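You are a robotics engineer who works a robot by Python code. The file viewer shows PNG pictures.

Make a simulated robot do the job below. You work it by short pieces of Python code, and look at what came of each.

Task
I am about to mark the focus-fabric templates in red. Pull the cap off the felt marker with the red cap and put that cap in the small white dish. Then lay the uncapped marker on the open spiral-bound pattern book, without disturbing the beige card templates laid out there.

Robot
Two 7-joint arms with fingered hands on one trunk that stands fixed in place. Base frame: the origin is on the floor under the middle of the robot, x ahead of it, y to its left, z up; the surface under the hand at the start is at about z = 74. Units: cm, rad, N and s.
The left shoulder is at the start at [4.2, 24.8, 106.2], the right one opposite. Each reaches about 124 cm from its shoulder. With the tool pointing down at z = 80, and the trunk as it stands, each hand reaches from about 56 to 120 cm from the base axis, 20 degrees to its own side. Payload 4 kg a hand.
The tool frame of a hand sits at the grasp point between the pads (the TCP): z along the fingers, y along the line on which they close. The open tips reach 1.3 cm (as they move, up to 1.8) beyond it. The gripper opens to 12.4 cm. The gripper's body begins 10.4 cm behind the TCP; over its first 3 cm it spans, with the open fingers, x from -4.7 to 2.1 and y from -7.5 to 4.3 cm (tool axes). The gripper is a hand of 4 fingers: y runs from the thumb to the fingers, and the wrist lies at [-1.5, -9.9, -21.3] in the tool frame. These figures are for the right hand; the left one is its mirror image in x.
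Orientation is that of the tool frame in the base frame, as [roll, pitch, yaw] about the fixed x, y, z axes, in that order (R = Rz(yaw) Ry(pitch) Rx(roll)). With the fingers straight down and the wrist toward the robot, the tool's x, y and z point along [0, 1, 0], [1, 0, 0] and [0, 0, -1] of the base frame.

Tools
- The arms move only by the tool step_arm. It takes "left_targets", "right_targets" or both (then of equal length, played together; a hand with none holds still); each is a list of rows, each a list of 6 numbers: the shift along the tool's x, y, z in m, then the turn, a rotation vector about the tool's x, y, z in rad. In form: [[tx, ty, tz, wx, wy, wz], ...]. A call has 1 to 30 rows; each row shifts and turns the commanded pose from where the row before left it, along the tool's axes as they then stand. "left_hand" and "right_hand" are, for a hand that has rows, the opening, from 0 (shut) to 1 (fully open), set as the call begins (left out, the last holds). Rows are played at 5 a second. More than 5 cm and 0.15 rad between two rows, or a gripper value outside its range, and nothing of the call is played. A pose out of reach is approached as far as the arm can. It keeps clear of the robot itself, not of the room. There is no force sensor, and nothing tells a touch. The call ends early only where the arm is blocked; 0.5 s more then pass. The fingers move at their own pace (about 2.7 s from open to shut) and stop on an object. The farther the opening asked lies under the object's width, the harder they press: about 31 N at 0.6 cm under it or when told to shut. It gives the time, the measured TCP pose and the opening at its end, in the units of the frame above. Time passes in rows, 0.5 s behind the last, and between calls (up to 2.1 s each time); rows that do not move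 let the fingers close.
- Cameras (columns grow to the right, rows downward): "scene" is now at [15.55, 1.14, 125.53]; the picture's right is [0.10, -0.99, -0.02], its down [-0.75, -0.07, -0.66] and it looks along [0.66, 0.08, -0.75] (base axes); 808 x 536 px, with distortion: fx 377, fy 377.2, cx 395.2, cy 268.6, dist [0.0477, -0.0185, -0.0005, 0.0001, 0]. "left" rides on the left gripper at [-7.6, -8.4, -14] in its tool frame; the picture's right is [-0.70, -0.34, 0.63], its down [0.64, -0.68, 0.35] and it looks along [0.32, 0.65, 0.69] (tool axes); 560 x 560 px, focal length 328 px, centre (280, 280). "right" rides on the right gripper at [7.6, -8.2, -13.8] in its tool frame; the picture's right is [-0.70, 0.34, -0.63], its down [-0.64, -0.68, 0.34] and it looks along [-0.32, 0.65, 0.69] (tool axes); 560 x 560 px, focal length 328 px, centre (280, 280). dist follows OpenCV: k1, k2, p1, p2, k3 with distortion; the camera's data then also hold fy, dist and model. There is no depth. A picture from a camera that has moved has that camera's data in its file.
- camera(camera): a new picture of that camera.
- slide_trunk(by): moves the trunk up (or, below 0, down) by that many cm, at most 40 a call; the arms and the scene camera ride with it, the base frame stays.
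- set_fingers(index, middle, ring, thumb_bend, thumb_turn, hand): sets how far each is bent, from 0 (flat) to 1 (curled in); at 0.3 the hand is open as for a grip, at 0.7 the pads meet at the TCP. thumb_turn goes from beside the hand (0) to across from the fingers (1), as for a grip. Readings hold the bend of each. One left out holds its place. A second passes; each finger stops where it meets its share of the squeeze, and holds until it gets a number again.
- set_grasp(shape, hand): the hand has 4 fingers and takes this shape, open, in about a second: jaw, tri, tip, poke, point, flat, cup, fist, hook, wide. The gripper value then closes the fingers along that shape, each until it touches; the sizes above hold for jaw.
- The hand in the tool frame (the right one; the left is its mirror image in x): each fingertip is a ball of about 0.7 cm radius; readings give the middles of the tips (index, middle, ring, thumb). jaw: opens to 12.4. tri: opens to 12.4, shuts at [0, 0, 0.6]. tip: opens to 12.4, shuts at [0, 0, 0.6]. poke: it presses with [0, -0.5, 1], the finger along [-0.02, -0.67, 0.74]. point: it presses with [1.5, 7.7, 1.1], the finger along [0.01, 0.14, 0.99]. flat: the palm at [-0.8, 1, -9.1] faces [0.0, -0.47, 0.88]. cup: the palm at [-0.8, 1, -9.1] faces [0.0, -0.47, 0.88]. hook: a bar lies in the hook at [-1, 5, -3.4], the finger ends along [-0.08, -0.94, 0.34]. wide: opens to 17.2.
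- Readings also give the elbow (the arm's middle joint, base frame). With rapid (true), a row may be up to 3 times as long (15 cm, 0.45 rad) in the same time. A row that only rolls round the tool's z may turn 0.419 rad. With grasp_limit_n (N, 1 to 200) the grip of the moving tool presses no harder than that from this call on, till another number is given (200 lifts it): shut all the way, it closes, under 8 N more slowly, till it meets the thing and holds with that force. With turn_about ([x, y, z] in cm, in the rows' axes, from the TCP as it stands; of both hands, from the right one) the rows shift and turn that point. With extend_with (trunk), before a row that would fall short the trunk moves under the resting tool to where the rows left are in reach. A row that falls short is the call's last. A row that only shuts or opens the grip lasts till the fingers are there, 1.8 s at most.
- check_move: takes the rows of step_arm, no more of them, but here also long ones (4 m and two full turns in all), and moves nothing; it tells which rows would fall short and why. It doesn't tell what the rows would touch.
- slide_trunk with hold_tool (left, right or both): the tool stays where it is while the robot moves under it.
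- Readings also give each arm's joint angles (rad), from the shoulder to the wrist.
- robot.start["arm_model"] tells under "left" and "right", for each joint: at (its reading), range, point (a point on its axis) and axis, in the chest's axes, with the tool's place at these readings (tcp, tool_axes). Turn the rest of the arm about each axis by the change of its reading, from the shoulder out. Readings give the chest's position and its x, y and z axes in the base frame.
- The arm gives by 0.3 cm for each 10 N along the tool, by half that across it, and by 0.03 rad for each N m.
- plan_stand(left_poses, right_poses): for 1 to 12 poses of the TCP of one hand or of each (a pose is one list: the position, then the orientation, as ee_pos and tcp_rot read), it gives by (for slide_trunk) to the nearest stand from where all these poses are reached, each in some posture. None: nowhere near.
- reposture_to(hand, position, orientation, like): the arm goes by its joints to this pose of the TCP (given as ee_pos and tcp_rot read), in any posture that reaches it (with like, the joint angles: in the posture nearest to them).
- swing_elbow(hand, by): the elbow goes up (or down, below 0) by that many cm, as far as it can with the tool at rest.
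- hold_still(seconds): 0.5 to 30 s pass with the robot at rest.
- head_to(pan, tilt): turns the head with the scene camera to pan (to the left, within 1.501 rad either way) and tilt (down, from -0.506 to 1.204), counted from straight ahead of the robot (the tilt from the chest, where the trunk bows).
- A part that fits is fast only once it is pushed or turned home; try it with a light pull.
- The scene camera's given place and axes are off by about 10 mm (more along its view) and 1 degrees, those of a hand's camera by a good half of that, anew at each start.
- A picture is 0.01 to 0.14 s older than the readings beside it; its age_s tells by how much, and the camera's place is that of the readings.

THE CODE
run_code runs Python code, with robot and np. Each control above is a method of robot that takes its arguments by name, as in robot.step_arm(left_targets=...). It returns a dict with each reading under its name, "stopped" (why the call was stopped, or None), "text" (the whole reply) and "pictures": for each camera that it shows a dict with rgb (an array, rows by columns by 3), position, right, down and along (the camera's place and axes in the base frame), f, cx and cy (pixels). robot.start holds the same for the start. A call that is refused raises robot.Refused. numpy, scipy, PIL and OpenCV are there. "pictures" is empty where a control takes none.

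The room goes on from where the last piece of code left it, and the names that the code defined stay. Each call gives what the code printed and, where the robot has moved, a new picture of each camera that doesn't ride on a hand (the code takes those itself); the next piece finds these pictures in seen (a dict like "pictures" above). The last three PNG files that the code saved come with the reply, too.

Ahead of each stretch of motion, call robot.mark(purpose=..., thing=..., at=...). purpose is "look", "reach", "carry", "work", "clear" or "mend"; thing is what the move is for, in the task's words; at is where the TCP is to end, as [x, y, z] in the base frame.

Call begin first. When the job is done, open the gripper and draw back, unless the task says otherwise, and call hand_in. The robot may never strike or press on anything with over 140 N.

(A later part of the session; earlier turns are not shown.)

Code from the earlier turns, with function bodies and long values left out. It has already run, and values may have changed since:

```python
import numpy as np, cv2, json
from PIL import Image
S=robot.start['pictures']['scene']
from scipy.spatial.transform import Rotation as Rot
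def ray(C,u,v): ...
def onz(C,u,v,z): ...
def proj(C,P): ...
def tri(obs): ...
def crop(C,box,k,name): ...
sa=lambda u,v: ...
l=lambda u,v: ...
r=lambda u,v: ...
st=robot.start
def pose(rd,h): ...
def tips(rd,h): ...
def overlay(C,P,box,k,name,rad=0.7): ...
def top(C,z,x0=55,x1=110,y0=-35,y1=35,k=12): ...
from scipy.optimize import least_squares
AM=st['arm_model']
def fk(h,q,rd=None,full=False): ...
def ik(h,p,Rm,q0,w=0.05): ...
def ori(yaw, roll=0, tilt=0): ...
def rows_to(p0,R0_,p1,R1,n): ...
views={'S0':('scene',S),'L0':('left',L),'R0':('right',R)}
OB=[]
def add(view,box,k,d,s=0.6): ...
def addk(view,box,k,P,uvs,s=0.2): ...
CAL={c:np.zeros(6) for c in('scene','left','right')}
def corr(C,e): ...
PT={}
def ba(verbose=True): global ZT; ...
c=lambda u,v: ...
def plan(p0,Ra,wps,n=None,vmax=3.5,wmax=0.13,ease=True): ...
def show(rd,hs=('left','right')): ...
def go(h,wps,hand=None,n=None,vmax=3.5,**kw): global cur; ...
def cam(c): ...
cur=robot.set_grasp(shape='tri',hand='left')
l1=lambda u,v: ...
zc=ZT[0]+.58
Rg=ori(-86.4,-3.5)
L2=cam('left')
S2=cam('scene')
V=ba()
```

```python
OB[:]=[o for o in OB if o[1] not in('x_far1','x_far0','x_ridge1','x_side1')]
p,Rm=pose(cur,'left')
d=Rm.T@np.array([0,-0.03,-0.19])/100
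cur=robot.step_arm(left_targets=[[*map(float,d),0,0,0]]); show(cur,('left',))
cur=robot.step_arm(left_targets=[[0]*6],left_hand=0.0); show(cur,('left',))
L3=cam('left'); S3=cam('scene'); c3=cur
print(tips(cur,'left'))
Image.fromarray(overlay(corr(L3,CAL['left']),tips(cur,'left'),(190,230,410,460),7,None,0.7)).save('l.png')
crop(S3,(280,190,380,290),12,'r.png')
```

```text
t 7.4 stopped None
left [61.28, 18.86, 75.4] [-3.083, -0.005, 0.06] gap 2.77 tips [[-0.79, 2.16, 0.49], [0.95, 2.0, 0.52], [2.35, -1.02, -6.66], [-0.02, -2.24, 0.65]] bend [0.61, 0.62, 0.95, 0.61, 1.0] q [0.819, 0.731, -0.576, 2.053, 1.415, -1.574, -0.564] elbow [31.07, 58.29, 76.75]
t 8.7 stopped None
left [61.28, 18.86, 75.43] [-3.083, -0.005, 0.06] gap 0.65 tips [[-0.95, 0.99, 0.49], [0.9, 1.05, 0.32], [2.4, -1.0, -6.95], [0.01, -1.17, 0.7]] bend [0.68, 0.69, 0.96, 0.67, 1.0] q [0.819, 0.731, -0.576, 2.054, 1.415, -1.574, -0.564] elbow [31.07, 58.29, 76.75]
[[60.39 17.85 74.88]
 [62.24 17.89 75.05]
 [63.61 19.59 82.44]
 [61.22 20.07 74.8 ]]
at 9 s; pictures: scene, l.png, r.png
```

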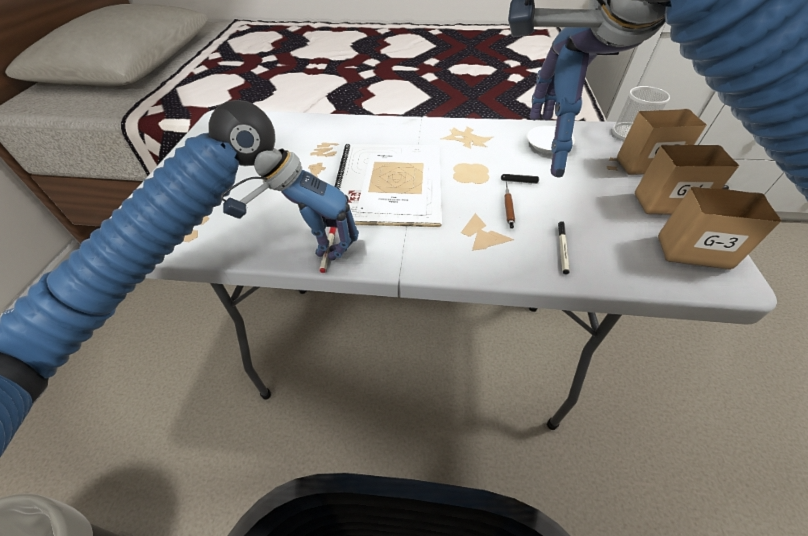

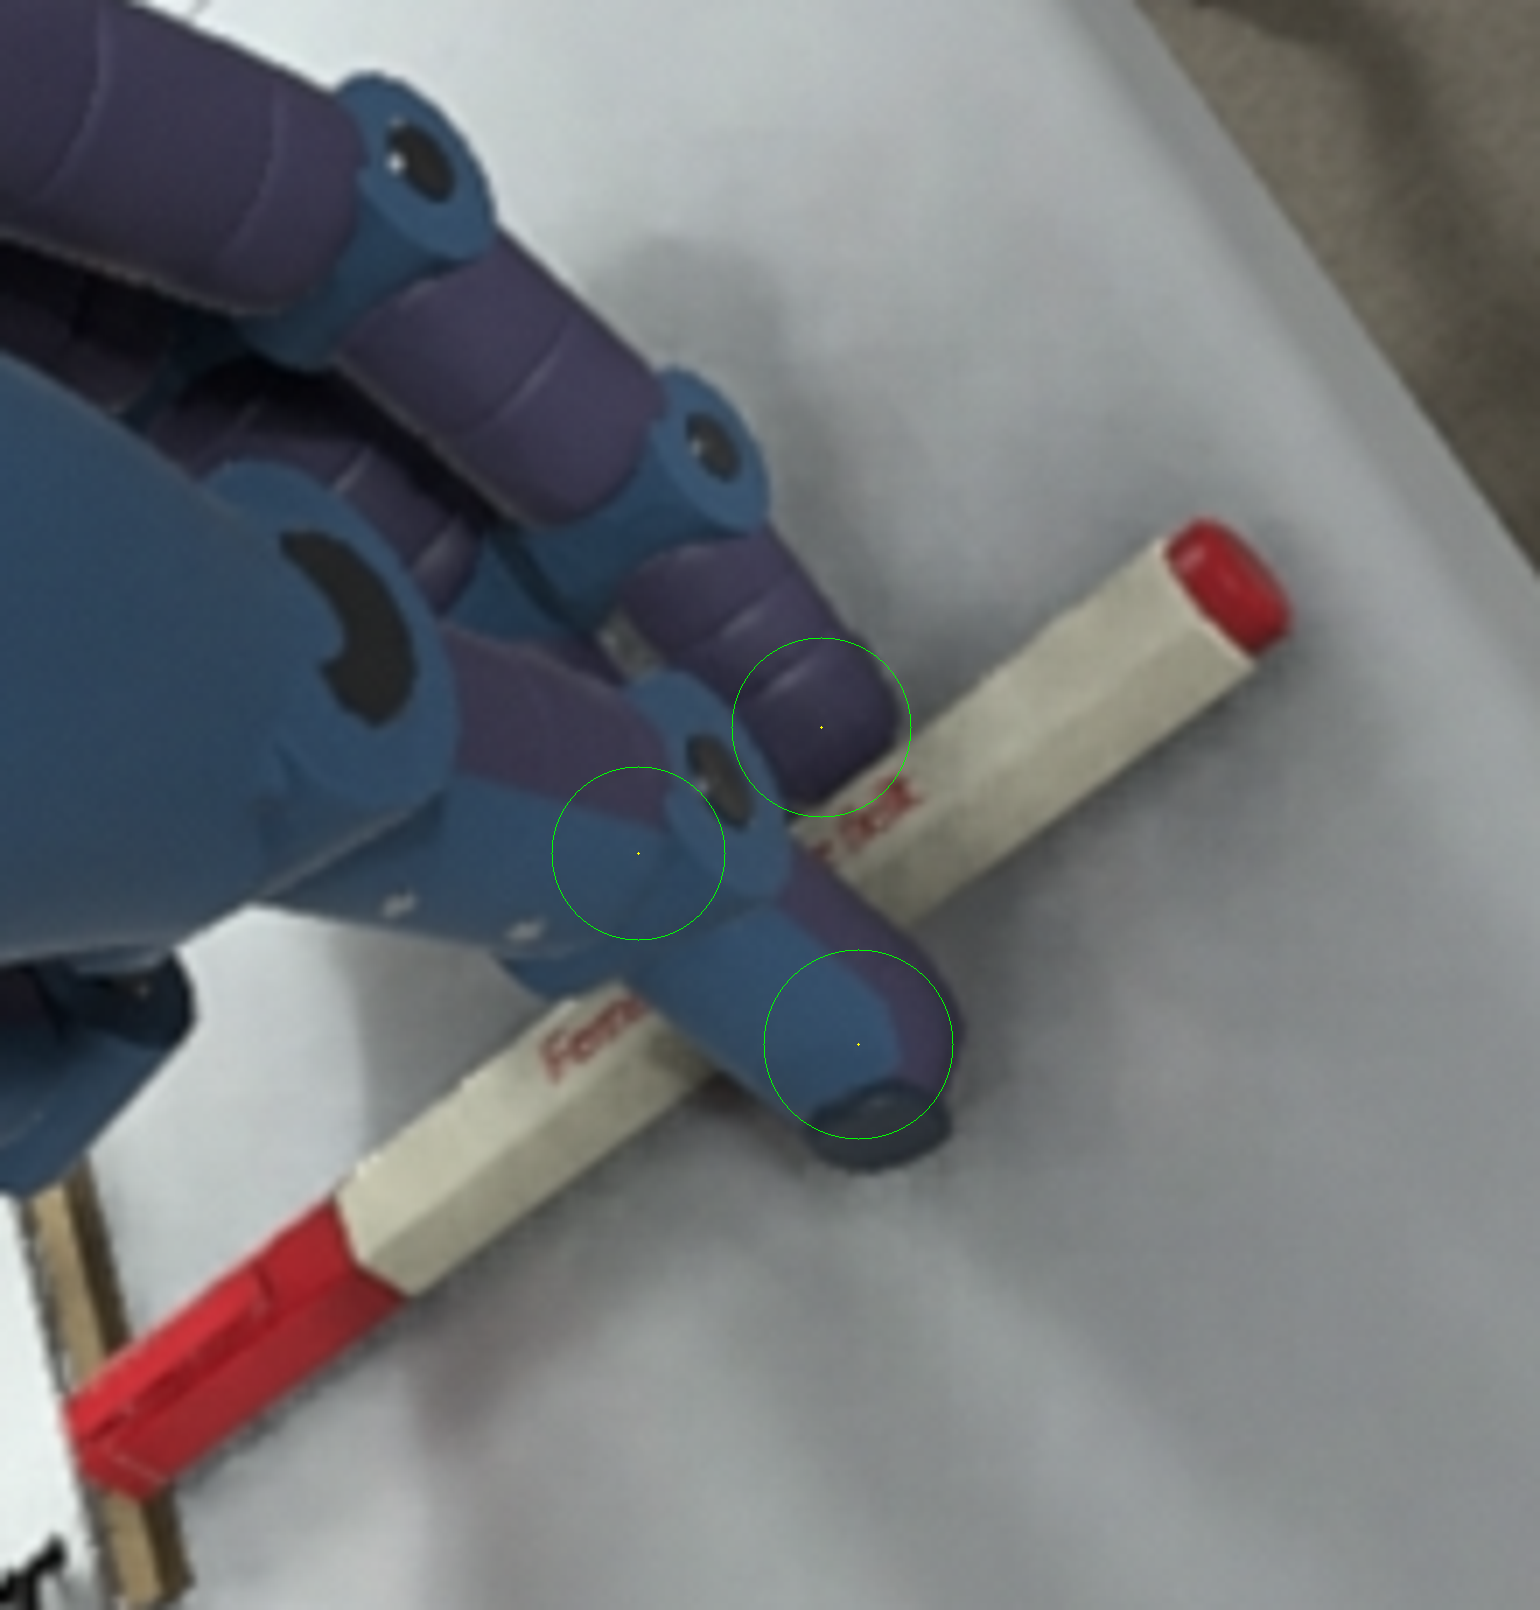

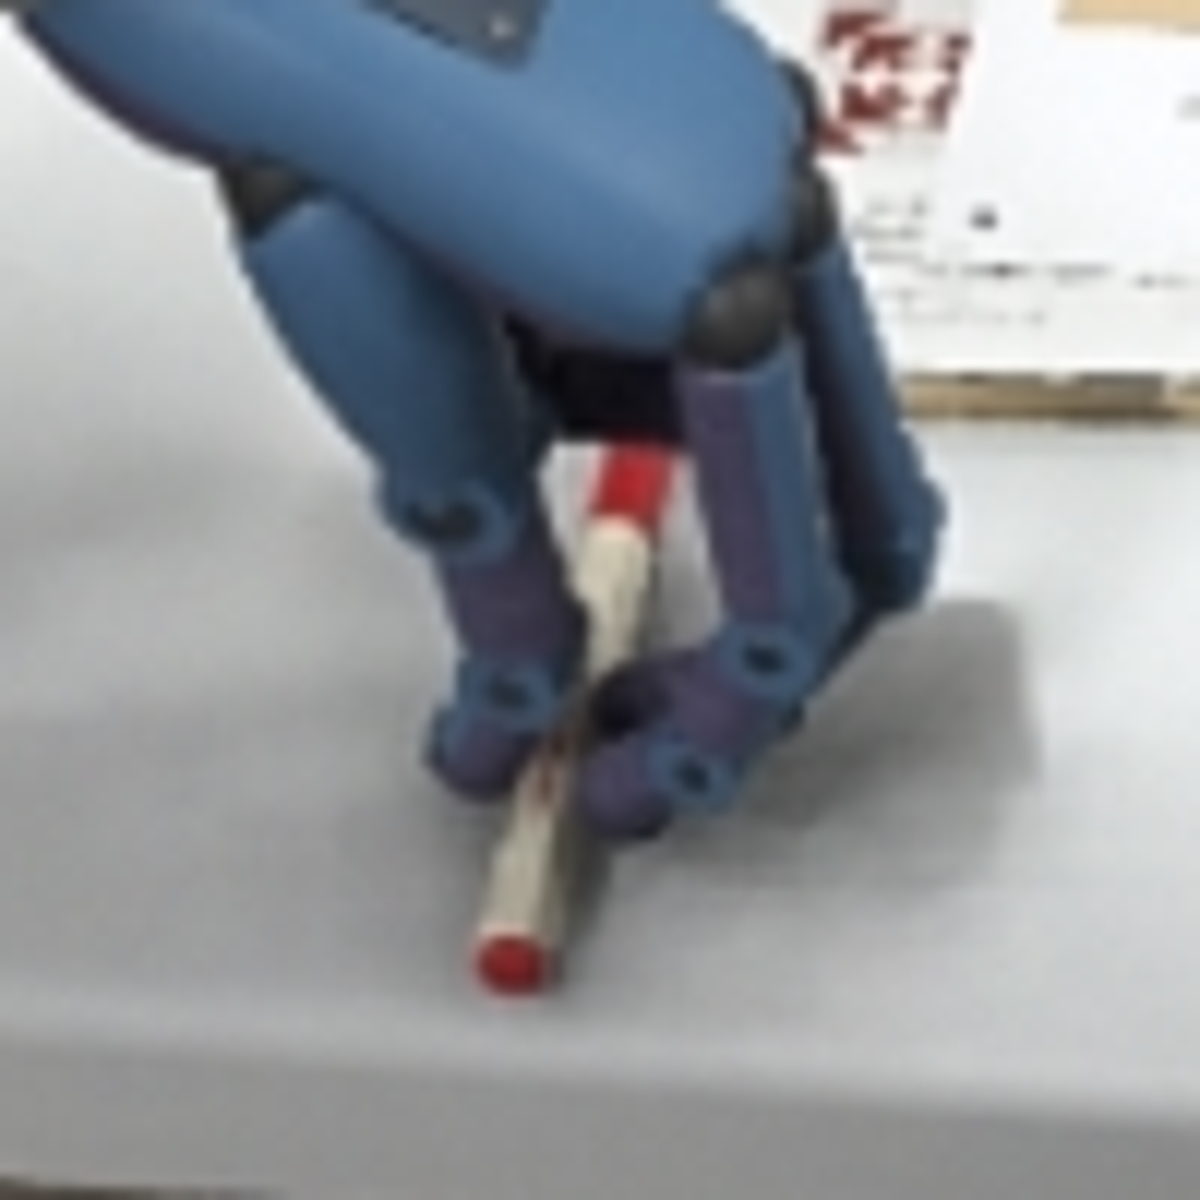

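```python
def sim(h,q,wps,p0=None,Ra=None):
    q=np.array(q,float); p,Rm=fk(h,q); out=[]
    for pw,Rw in wps:
        rv=Rot.from_matrix(Rm.T@Rw).as_rotvec(); pw=np.array(pw,float)
        for t in np.linspace(0,1,9)[1:]:
            pt=p+(pw-p)*t; Rt=Rm@Rot.from_rotvec(rv*t).as_matrix(); q0=q.copy(); rg=np.array(AM[h]['range'])
            f=lambda x:(lambda a:np.r_[a[0]-pt,30*Rot.from_matrix(a[1]@Rt.T).as_rotvec(),0.05*(x-q0)])(fk(h,x))
            s=least_squares(f,np.clip(q0,rg[:,0]+.03,rg[:,1]-.03),bounds=(rg[:,0]+.02,rg[:,1]-.02)); q=s.x
        p,Rm=pw,Rw; J=fk(h,q,full=True)[2]; out.append((q.copy(),J[3],J[5],np.linalg.norm(s.fun[:6])))
    return out
def clear(e,w):
    P=e+np.linspace(0,1,40)[:,None]*(w-e)
    def db(lo,hi): return np.linalg.norm(np.maximum(0,np.maximum(np.array(lo)-P,P-np.array(hi))),axis=1).min()
    return round(db([54.5,-60,70],[116,62,74.2]),1),round(db([64.5,-55,74],[116,-41,85]),1)
print(sim('left',st['left_joint angles'],[([61,19,83],ori(-86.6)),([61.2,18.8,75.6],Rg)]))
for X,Y,Z in[(69,10,84),(69,6,86),(70,2,88)]:
    o=sim('right',cur['right_joint angles'],[([X+1,Y-5,Z+8],ori(94,19,-8)),([X,Y,Z],ori(94,19,-8)),([X+5,Y,Z],ori(94,19,-8)),([101,-28,86],ori(20,0)),([103,-29,77],ori(20,0))])
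    print(X,Y,Z)
    for q,e,w,err in o: print(q,e,w,round(err,2),clear(e,w))
print(ori(94,19,-8))
```

```text
[(array([ 0.83,  0.64, -0.41,  2.06,  1.47, -1.72, -0.52]), array([33.51, 54.68, 75.15]), array([ 61.9 ,  28.98, 104.32]), np.float64(1.830666667095912e-05)), (array([ 0.76,  0.65, -0.47,  2.04,  1.36, -1.68, -0.59]), array([30.96, 54.78, 73.01]), array([62.15, 27.47, 97.48]), np.float64(1.6948817508604482e-06))]
69 10 84
[ 1.16  0.42 -0.74  1.83  1.53 -1.28 -0.55] [ 46.43 -44.06  82.29] [ 69.66 -11.37 108.95] 0.0 (np.float64(11.4), np.float64(13.9))
[ 1.07  0.38 -0.82  1.82  1.42 -1.2  -0.58] [ 44.93 -41.51  78.12] [ 68.66  -6.37 100.95] 0.0 (np.float64(9.5), np.float64(15.9))
[ 1.11  0.34 -0.81  1.69  1.46 -1.21 -0.67] [ 46.44 -39.74  79.4 ] [ 73.66  -6.37 100.95] 0.0 (np.float64(9.1), np.float64(14.8))
[ 1.36  0.5  -0.78  1.13  0.96 -1.29  0.04] [ 49.01 -47.47  91.94] [ 92.21 -32.79 107.33] 0.0 (np.float64(18.6), np.float64(11.7))
[ 1.3   0.47 -0.8   1.03  0.95 -1.17 -0.03] [ 48.62 -46.06  88.86] [ 94.21 -33.79  98.33] 0.0 (np.float64(15.6), np.float64(7.0))
69 6 86
[ 1.15  0.47 -0.68  1.84  1.57 -1.33 -0.57] [ 45.68 -46.19  82.78] [ 69.66 -15.37 110.95] 0.0 (np.float64(12.3), np.float64(13.8))
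[ 1.07  0.42 -0.76  1.85  1.47 -1.25 -0.59] [ 44.16 -43.84  78.49] [ 68.66 -10.37 102.95] 0.0 (np.float64(10.3), np.float64(14.8))
[ 1.11  0.38 -0.75  1.72  1.5  -1.26 -0.68] [ 45.78 -42.03  79.74] [ 73.66 -10.37 102.95] 0.0 (np.float64(9.8), np.float64(13.5))
[ 1.36  0.49 -0.77  1.13  0.95 -1.3   0.04] [ 49.03 -47.24  91.65] [ 92.21 -32.79 107.33] 0.0 (np.float64(18.3), np.float64(11.5))
[ 1.29  0.46 -0.78  1.03  0.94 -1.18 -0.03] [ 48.62 -45.85  88.6 ] [ 94.21 -33.79  98.33] 0.0 (np.float64(15.3), np.float64(6.8))
70 2 88
[ 1.16  0.5  -0.62  1.83  1.62 -1.38 -0.6 ] [ 45.24 -47.8   83.55] [ 70.66 -19.37 112.95] 0.0 (np.float64(13.2), np.float64(13.9))
[ 1.07  0.46 -0.69  1.85  1.52 -1.3  -0.62] [ 43.7  -45.66  79.15] [ 69.66 -14.37 104.95] 0.0 (np.float64(11.1), np.float64(13.7))
[ 1.11  0.42 -0.7   1.71  1.54 -1.31 -0.71] [ 45.45 -43.77  80.42] [ 74.66 -14.37 104.95] 0.0 (np.float64(10.6), np.float64(12.2))
[ 1.35  0.49 -0.75  1.13  0.94 -1.31  0.03] [ 49.06 -47.02  91.39] [ 92.21 -32.79 107.33] 0.0 (np.float64(18.0), np.float64(11.4))
[ 1.29  0.46 -0.76  1.03  0.93 -1.18 -0.04] [ 48.62 -45.64  88.36] [ 94.21 -33.79  98.33] 0.0 (np.float64(15.1), np.float64(6.7))
[[-0.99 -0.07  0.12]
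 [-0.02  0.94  0.33]
 [-0.13  0.33 -0.94]]
at 9 s; pictures: none, as the robot has not moved
```

```python
robot.mark(purpose='carry',thing='felt marker with the red cap',at=[62.0,7.0,86.0])
go('left',[([61.1,18.6,80.0],Rg)],n=5)
L4=cam('left'); S4=cam('scene'); c4=cur
a=overlay(corr(L3,CAL['left']),[],(190,230,410,460),4,None);b=overlay(corr(L4,CAL['left']),[],(190,230,410,460),4,None)
Image.fromarray(np.hstack([a,b])).save('l.png')
crop(S4,(280,170,380,290),10,'r.png')
```

```text
t 10.2 stopped None
left [61.06, 18.44, 79.97] [-3.083, 0.004, 0.058] gap 0.19 tips [[-0.86, 0.71, 0.41], [0.97, 0.91, 0.49], [2.34, -0.85, -7.36], [0.07, -0.78, 0.54]] bend [0.7, 0.68, 0.98, 0.69, 1.0] q [0.883, 0.723, -0.564, 2.066, 1.466, -1.625, -0.506] elbow [33.35, 57.66, 78.04]
at 10 s; pictures: scene, l.png, r.png
```

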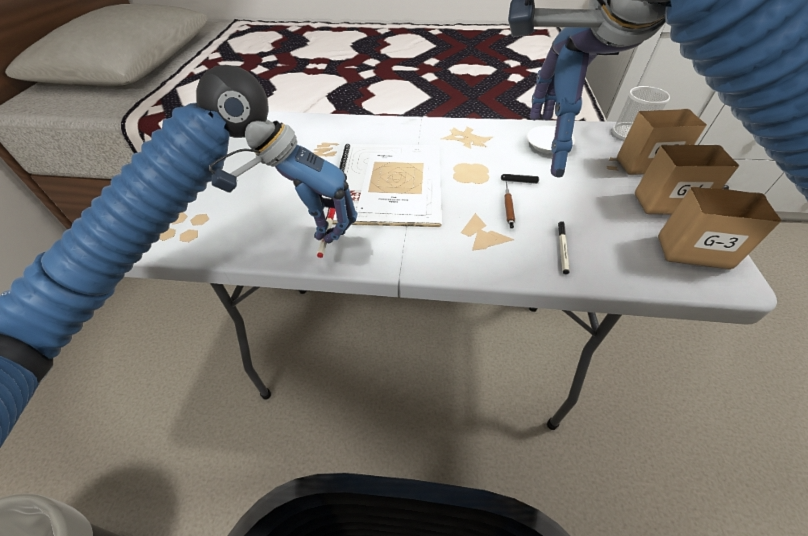

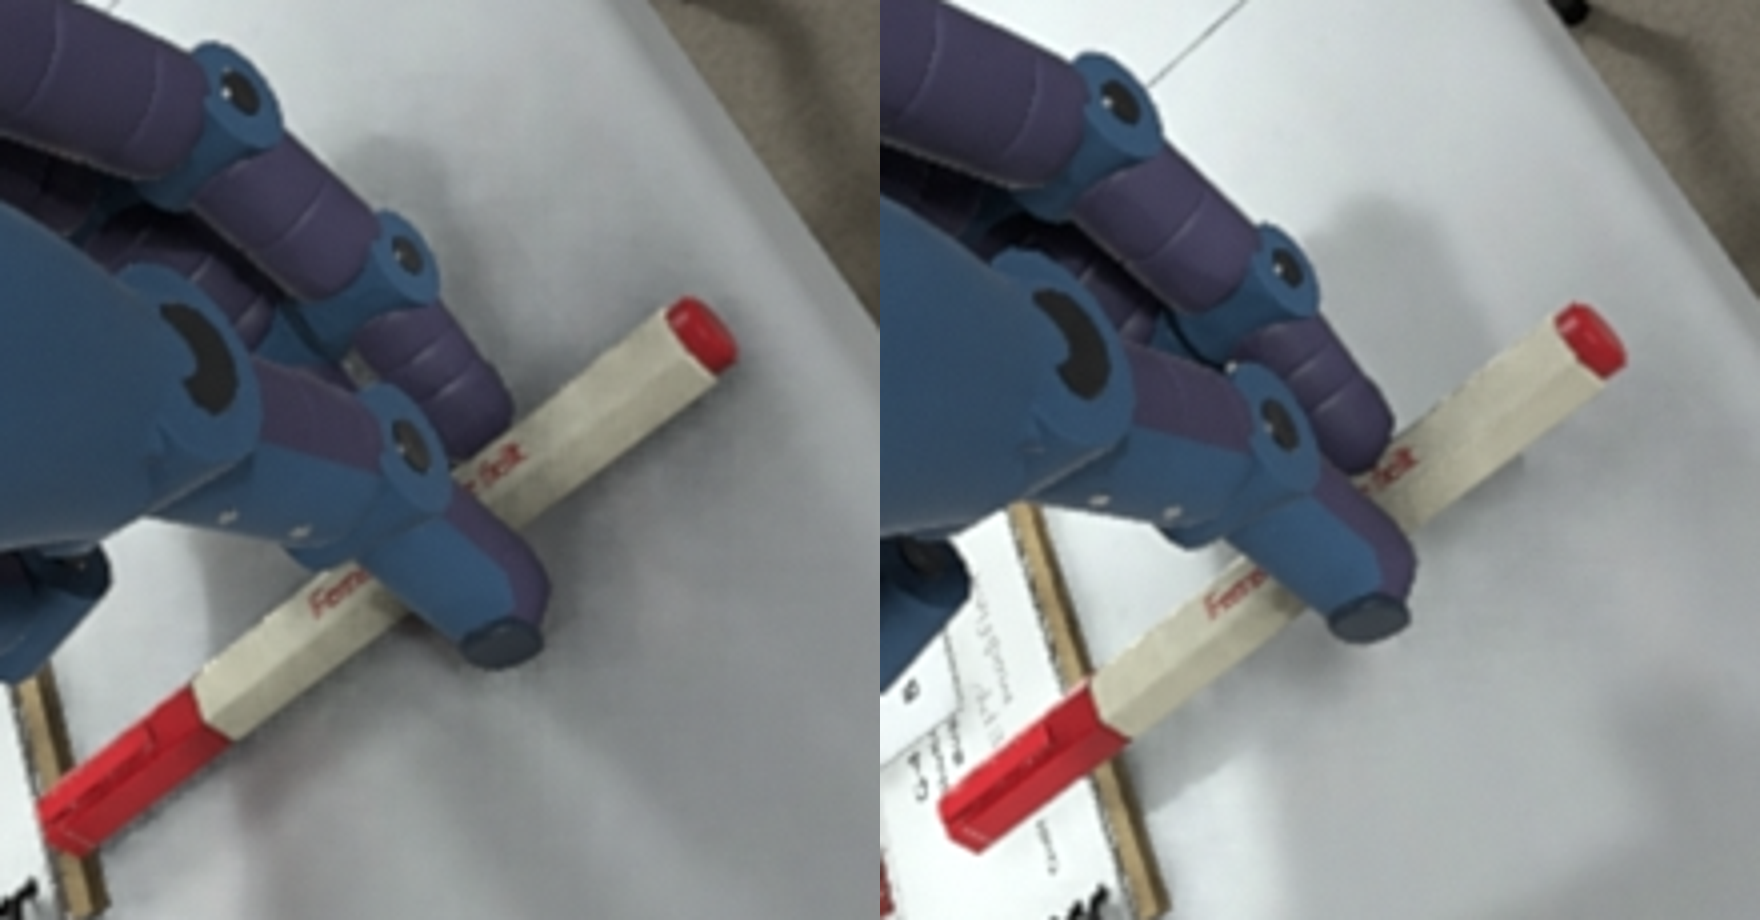

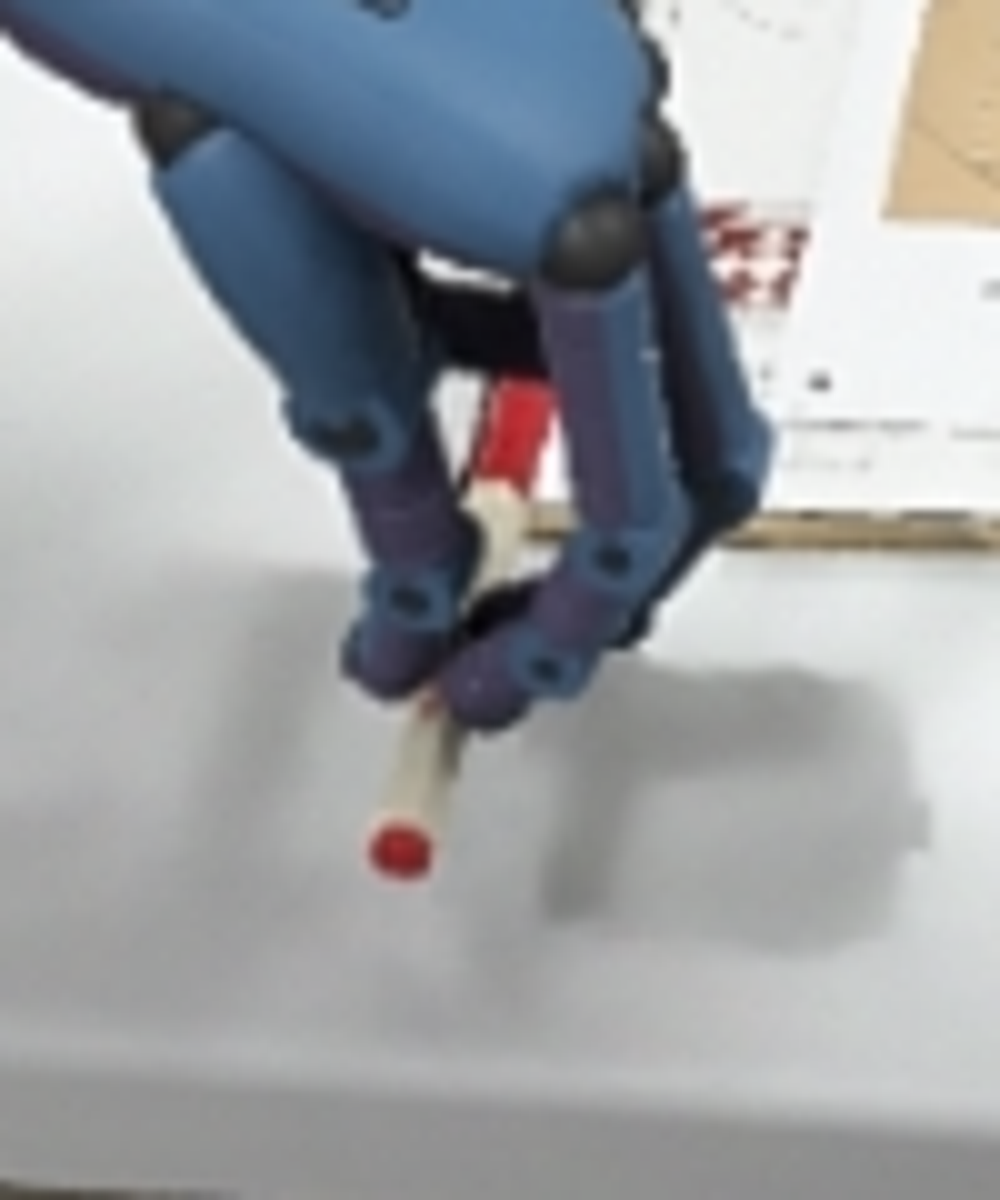

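```python
rd=robot.camera(camera='left'); L5=rd['pictures']['left']; print(rd['text'][:900])
a=overlay(corr(L4,CAL['left']),[],(190,230,410,460),4,None);b=overlay(corr(L5,CAL['left']),[],(190,230,410,460),4,None)
Image.fromarray(np.hstack([a,b])).save('l.png')
def redblobs(C,box=None,minA=15):
    im=C['rgb'].astype(float); m=((im[...,0]>1.9*im[...,1])&(im[...,0]>70)).astype('u1')
    if box is not None:
        k=np.zeros_like(m);k[box[1]:box[3],box[0]:box[2]]=1;m*=k
    n,lab,s,c=cv2.connectedComponentsWithStats(m); return [(s[i,4],c[i]) for i in range(1,n) if s[i,4]>minA]
for C in(L2,L3,L4,L5): print(redblobs(C,(195,280,400,460),100))
print(redblobs(S3,(310,200,345,280),5),redblobs(S4,(310,200,345,280),5))
```

```text
taken
[(np.int32(156), array([362.  , 310.61])), (np.int32(841), array([221.92, 422.01]))]
[(np.int32(165), array([365.15, 313.24])), (np.int32(858), array([221.76, 423.56]))]
[(np.int32(154), array([367.58, 314.86])), (np.int32(775), array([226.74, 422.66]))]
[(np.int32(154), array([367.58, 314.86])), (np.int32(777), array([226.76, 422.67]))]
[(np.int32(32), array([332.44, 229.59])), (np.int32(14), array([322.29, 269.86]))] [(np.int32(54), array([331.02, 212.72])), (np.int32(17), array([319.71, 254.59]))]
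at 10 s; pictures: l.png
```

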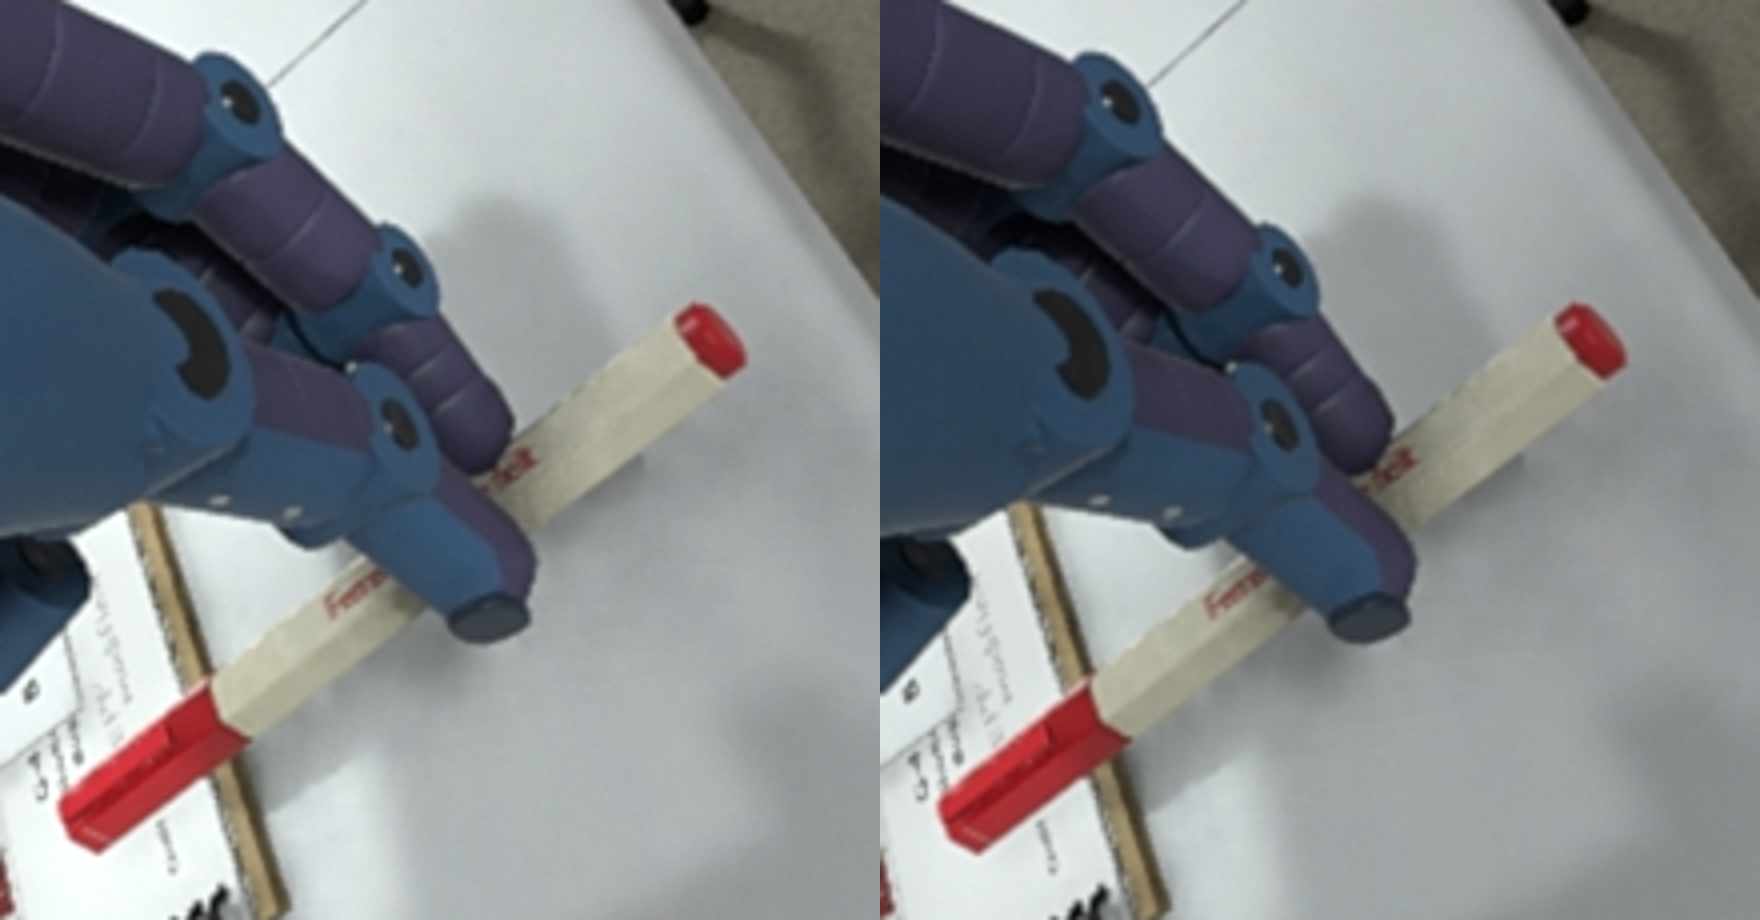

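```python
robot.mark(purpose='reach',thing='red cap',at=[69.0,7.5,85.0])
cur=robot.set_grasp(shape='tri',hand='right'); show(cur)
L5=cam('left')
for C in(L4,L5): print(redblobs(C,(195,280,400,460),100))
```

```text
t 11.1 stopped None
left [61.05, 18.47, 80.02] [-3.083, 0.004, 0.058] gap 0.0 tips [[-0.8, 0.64, 0.47], [0.73, 0.47, 0.33], [2.4, -0.77, -7.45], [-0.13, -0.27, 0.59]] bend [0.7, 0.71, 0.99, 0.71, 1.0] q [0.883, 0.723, -0.562, 2.066, 1.468, -1.627, -0.506] elbow [33.22, 57.68, 78.07]
right [61.77, -14.13, 98.67] [-3.139, 0.002, 1.572] gap 12.38 tips [[0.85, 6.89, 0.47], [-0.9, 6.83, 0.48], [-2.36, -1.15, -6.16], [0.0, -6.96, 0.09]] bend [0.3, 0.3, 0.92, 0.3, 0.98] q [1.335, 0.646, -0.77, 2.246, 0.934, -2.019, 1.115] elbow [44.77, -54.06, 92.27]
[(np.int32(154), array([367.58, 314.86])), (np.int32(775), array([226.74, 422.66]))]
[(np.int32(109), array([392.84, 387.86]))]
at 11 s; pictures: scene
```

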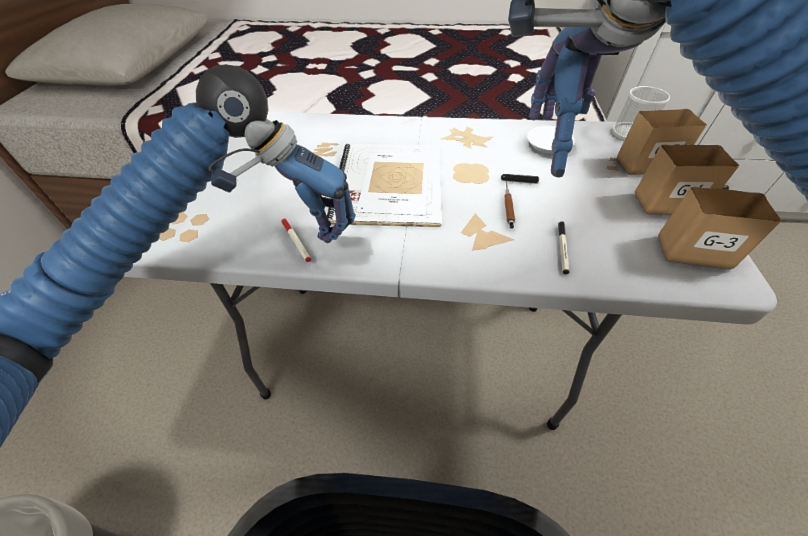

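```python
L6=cam('left'); S6=cam('scene'); c6=cur
crop(L6,(0,0,560,560),3,'l.png'); crop(S6,(260,190,370,280),14,'r.png')
d=np.abs(cv2.GaussianBlur(S6['rgb'].astype('f4'),(0,0),1)-cv2.GaussianBlur(S['rgb'].astype('f4'),(0,0),1)).max(2)
Image.fromarray(np.clip(d*4,0,255).astype('u1')).resize((1616,1072)).save('a.png')
```

```text
at 11 s; pictures: l.png, r.png, a.png
```

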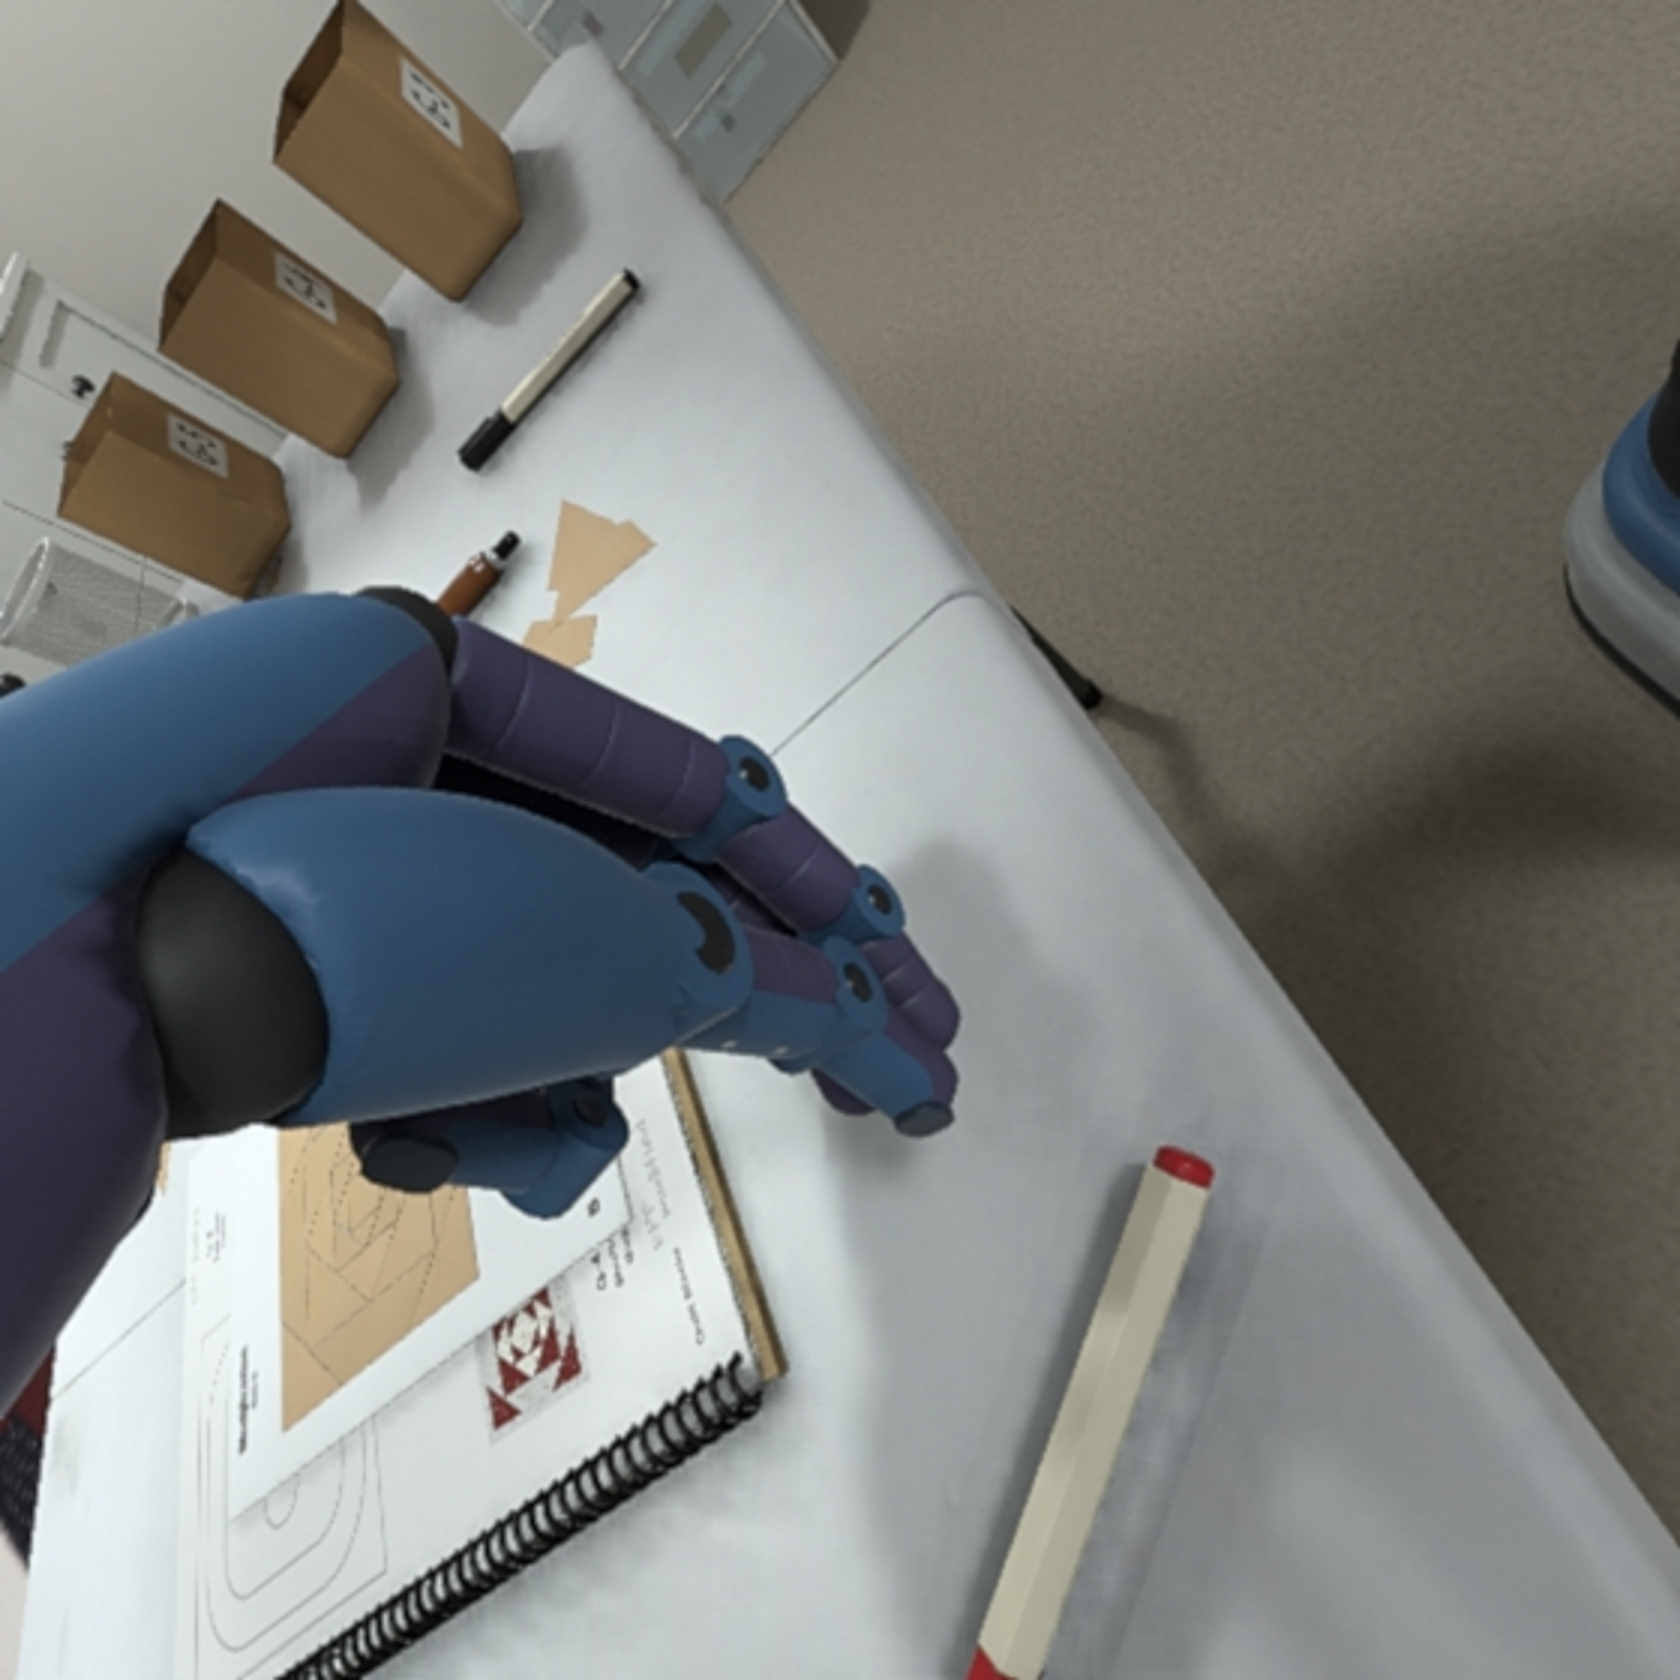

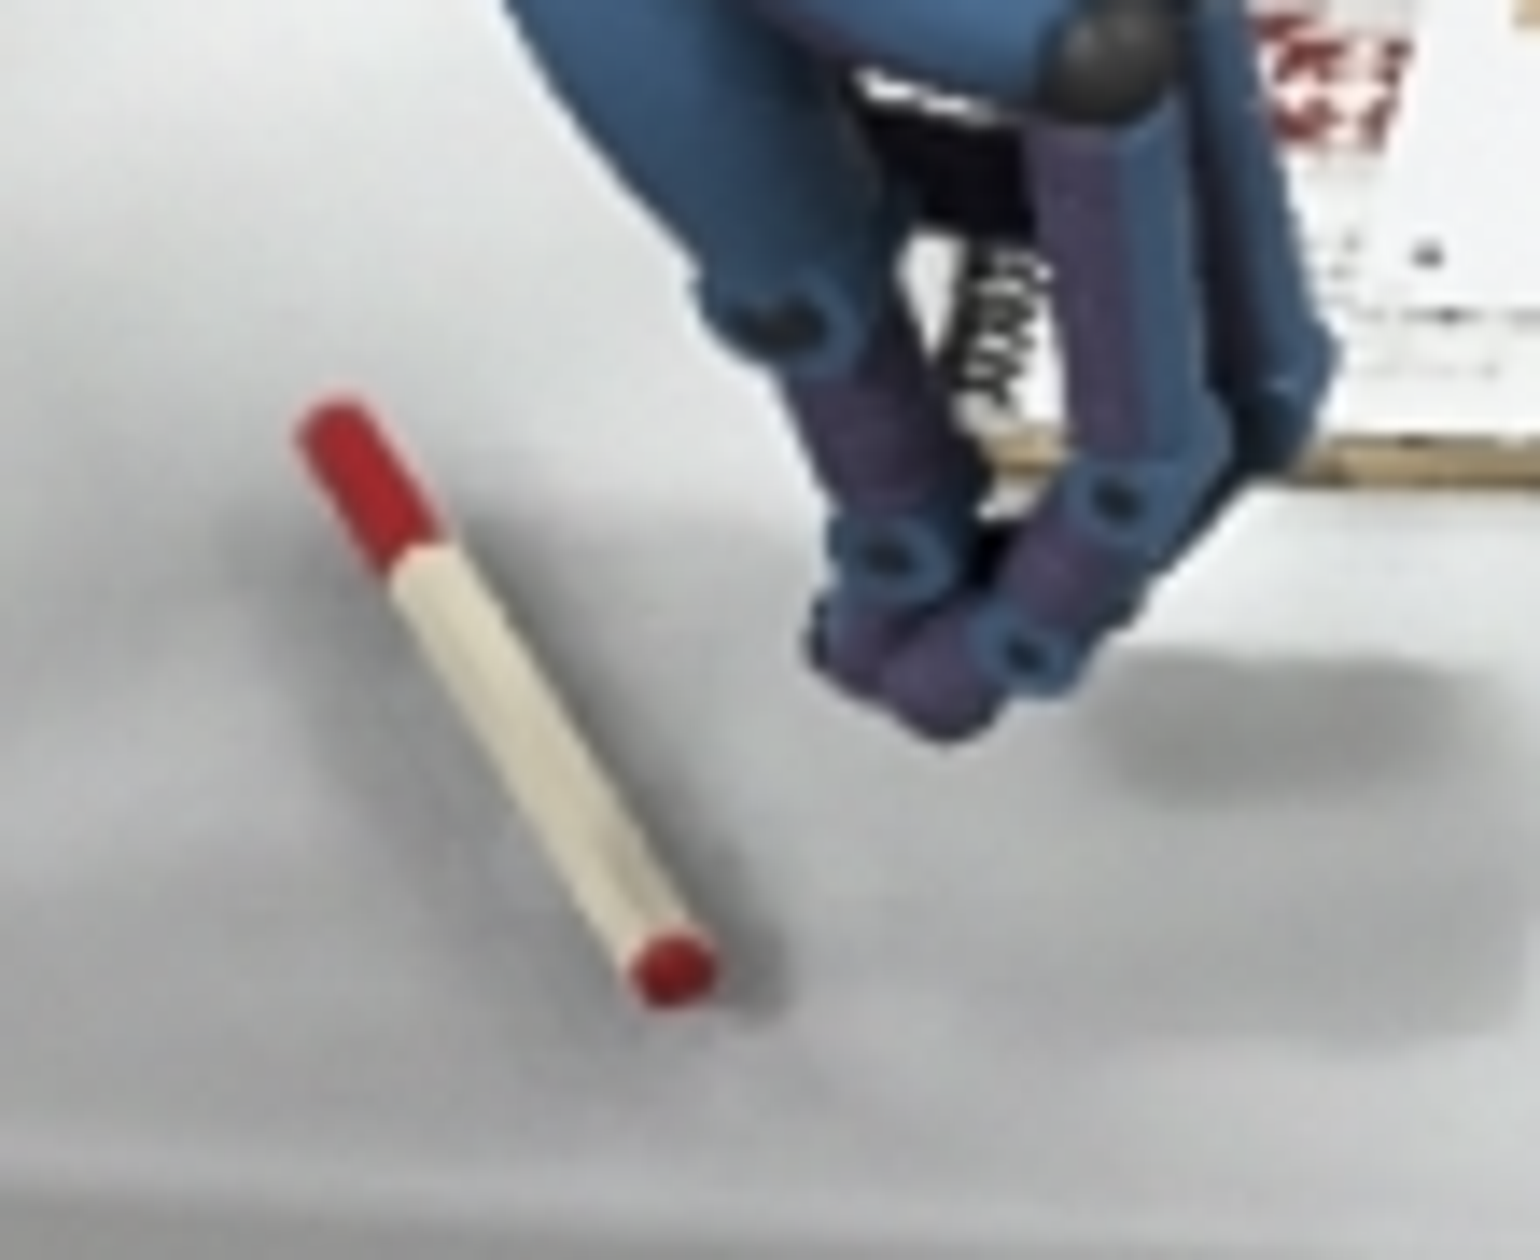

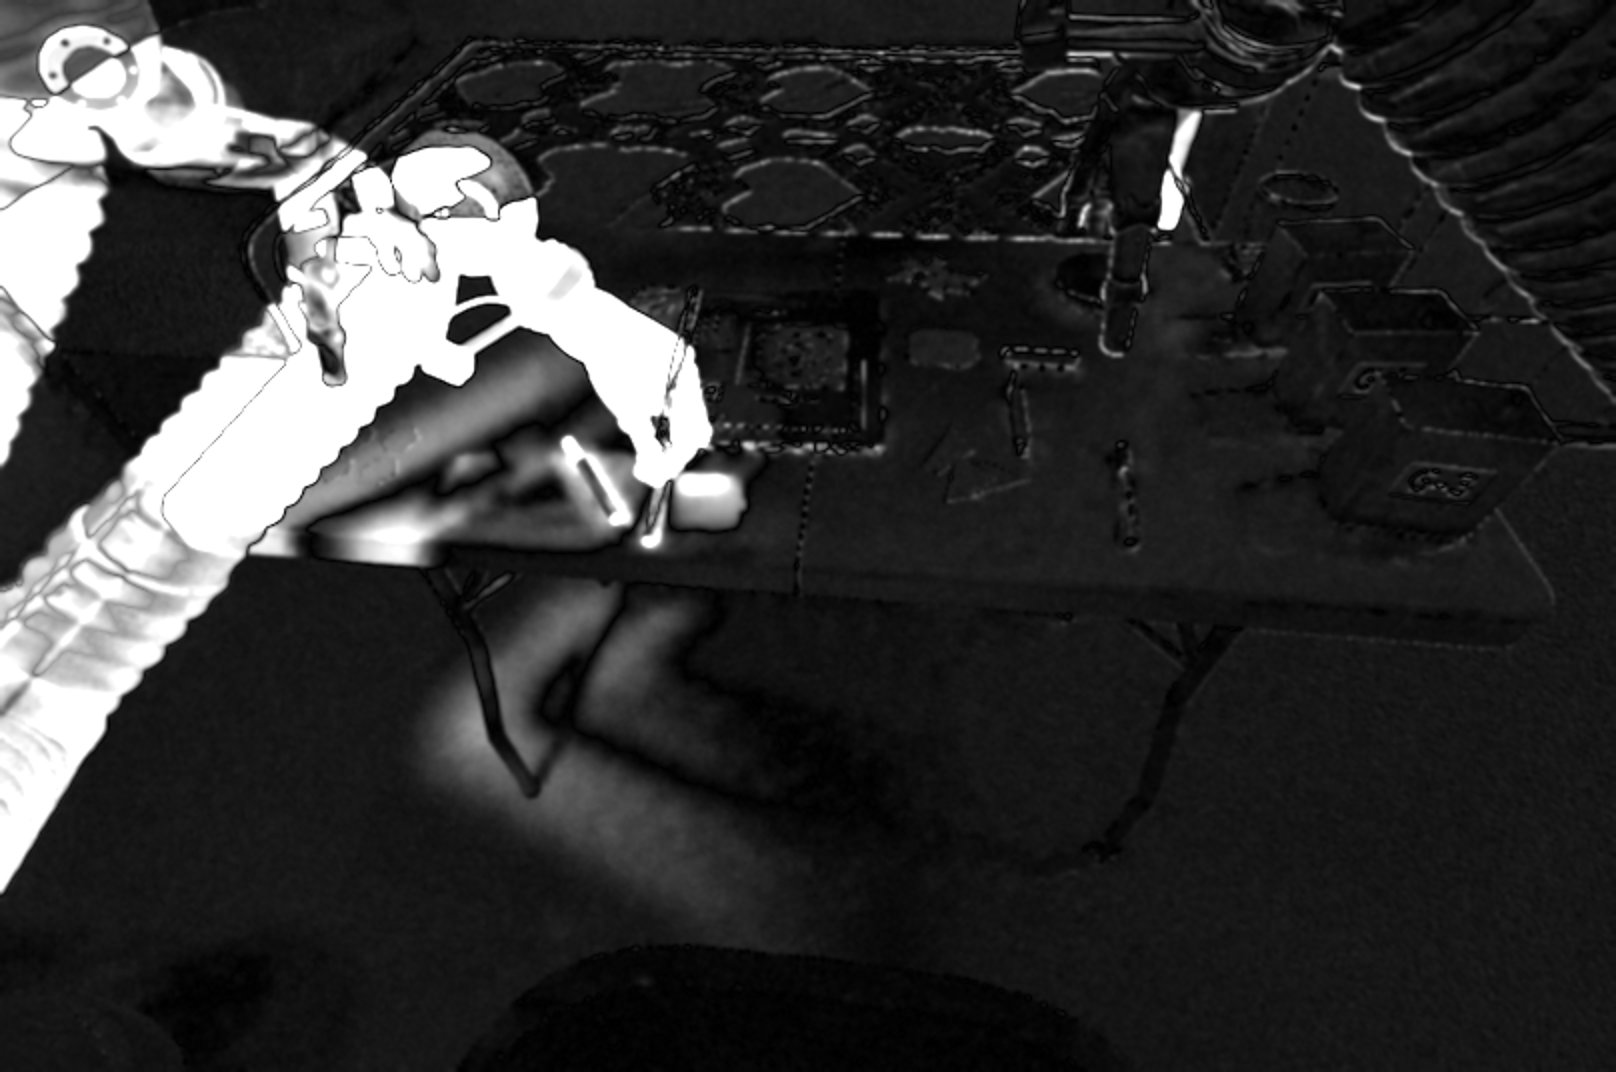

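```python
views['L6']=('left',L6); views['S6']=('scene',S6)
crop(L6,(60,370,280,560),7,'a.png'); crop(L6,(300,370,430,560),8,'l.png'); crop(L6,(140,70,240,240),8,'r.png')
```

```text
at 11 s; pictures: a.png, l.png, r.png
```

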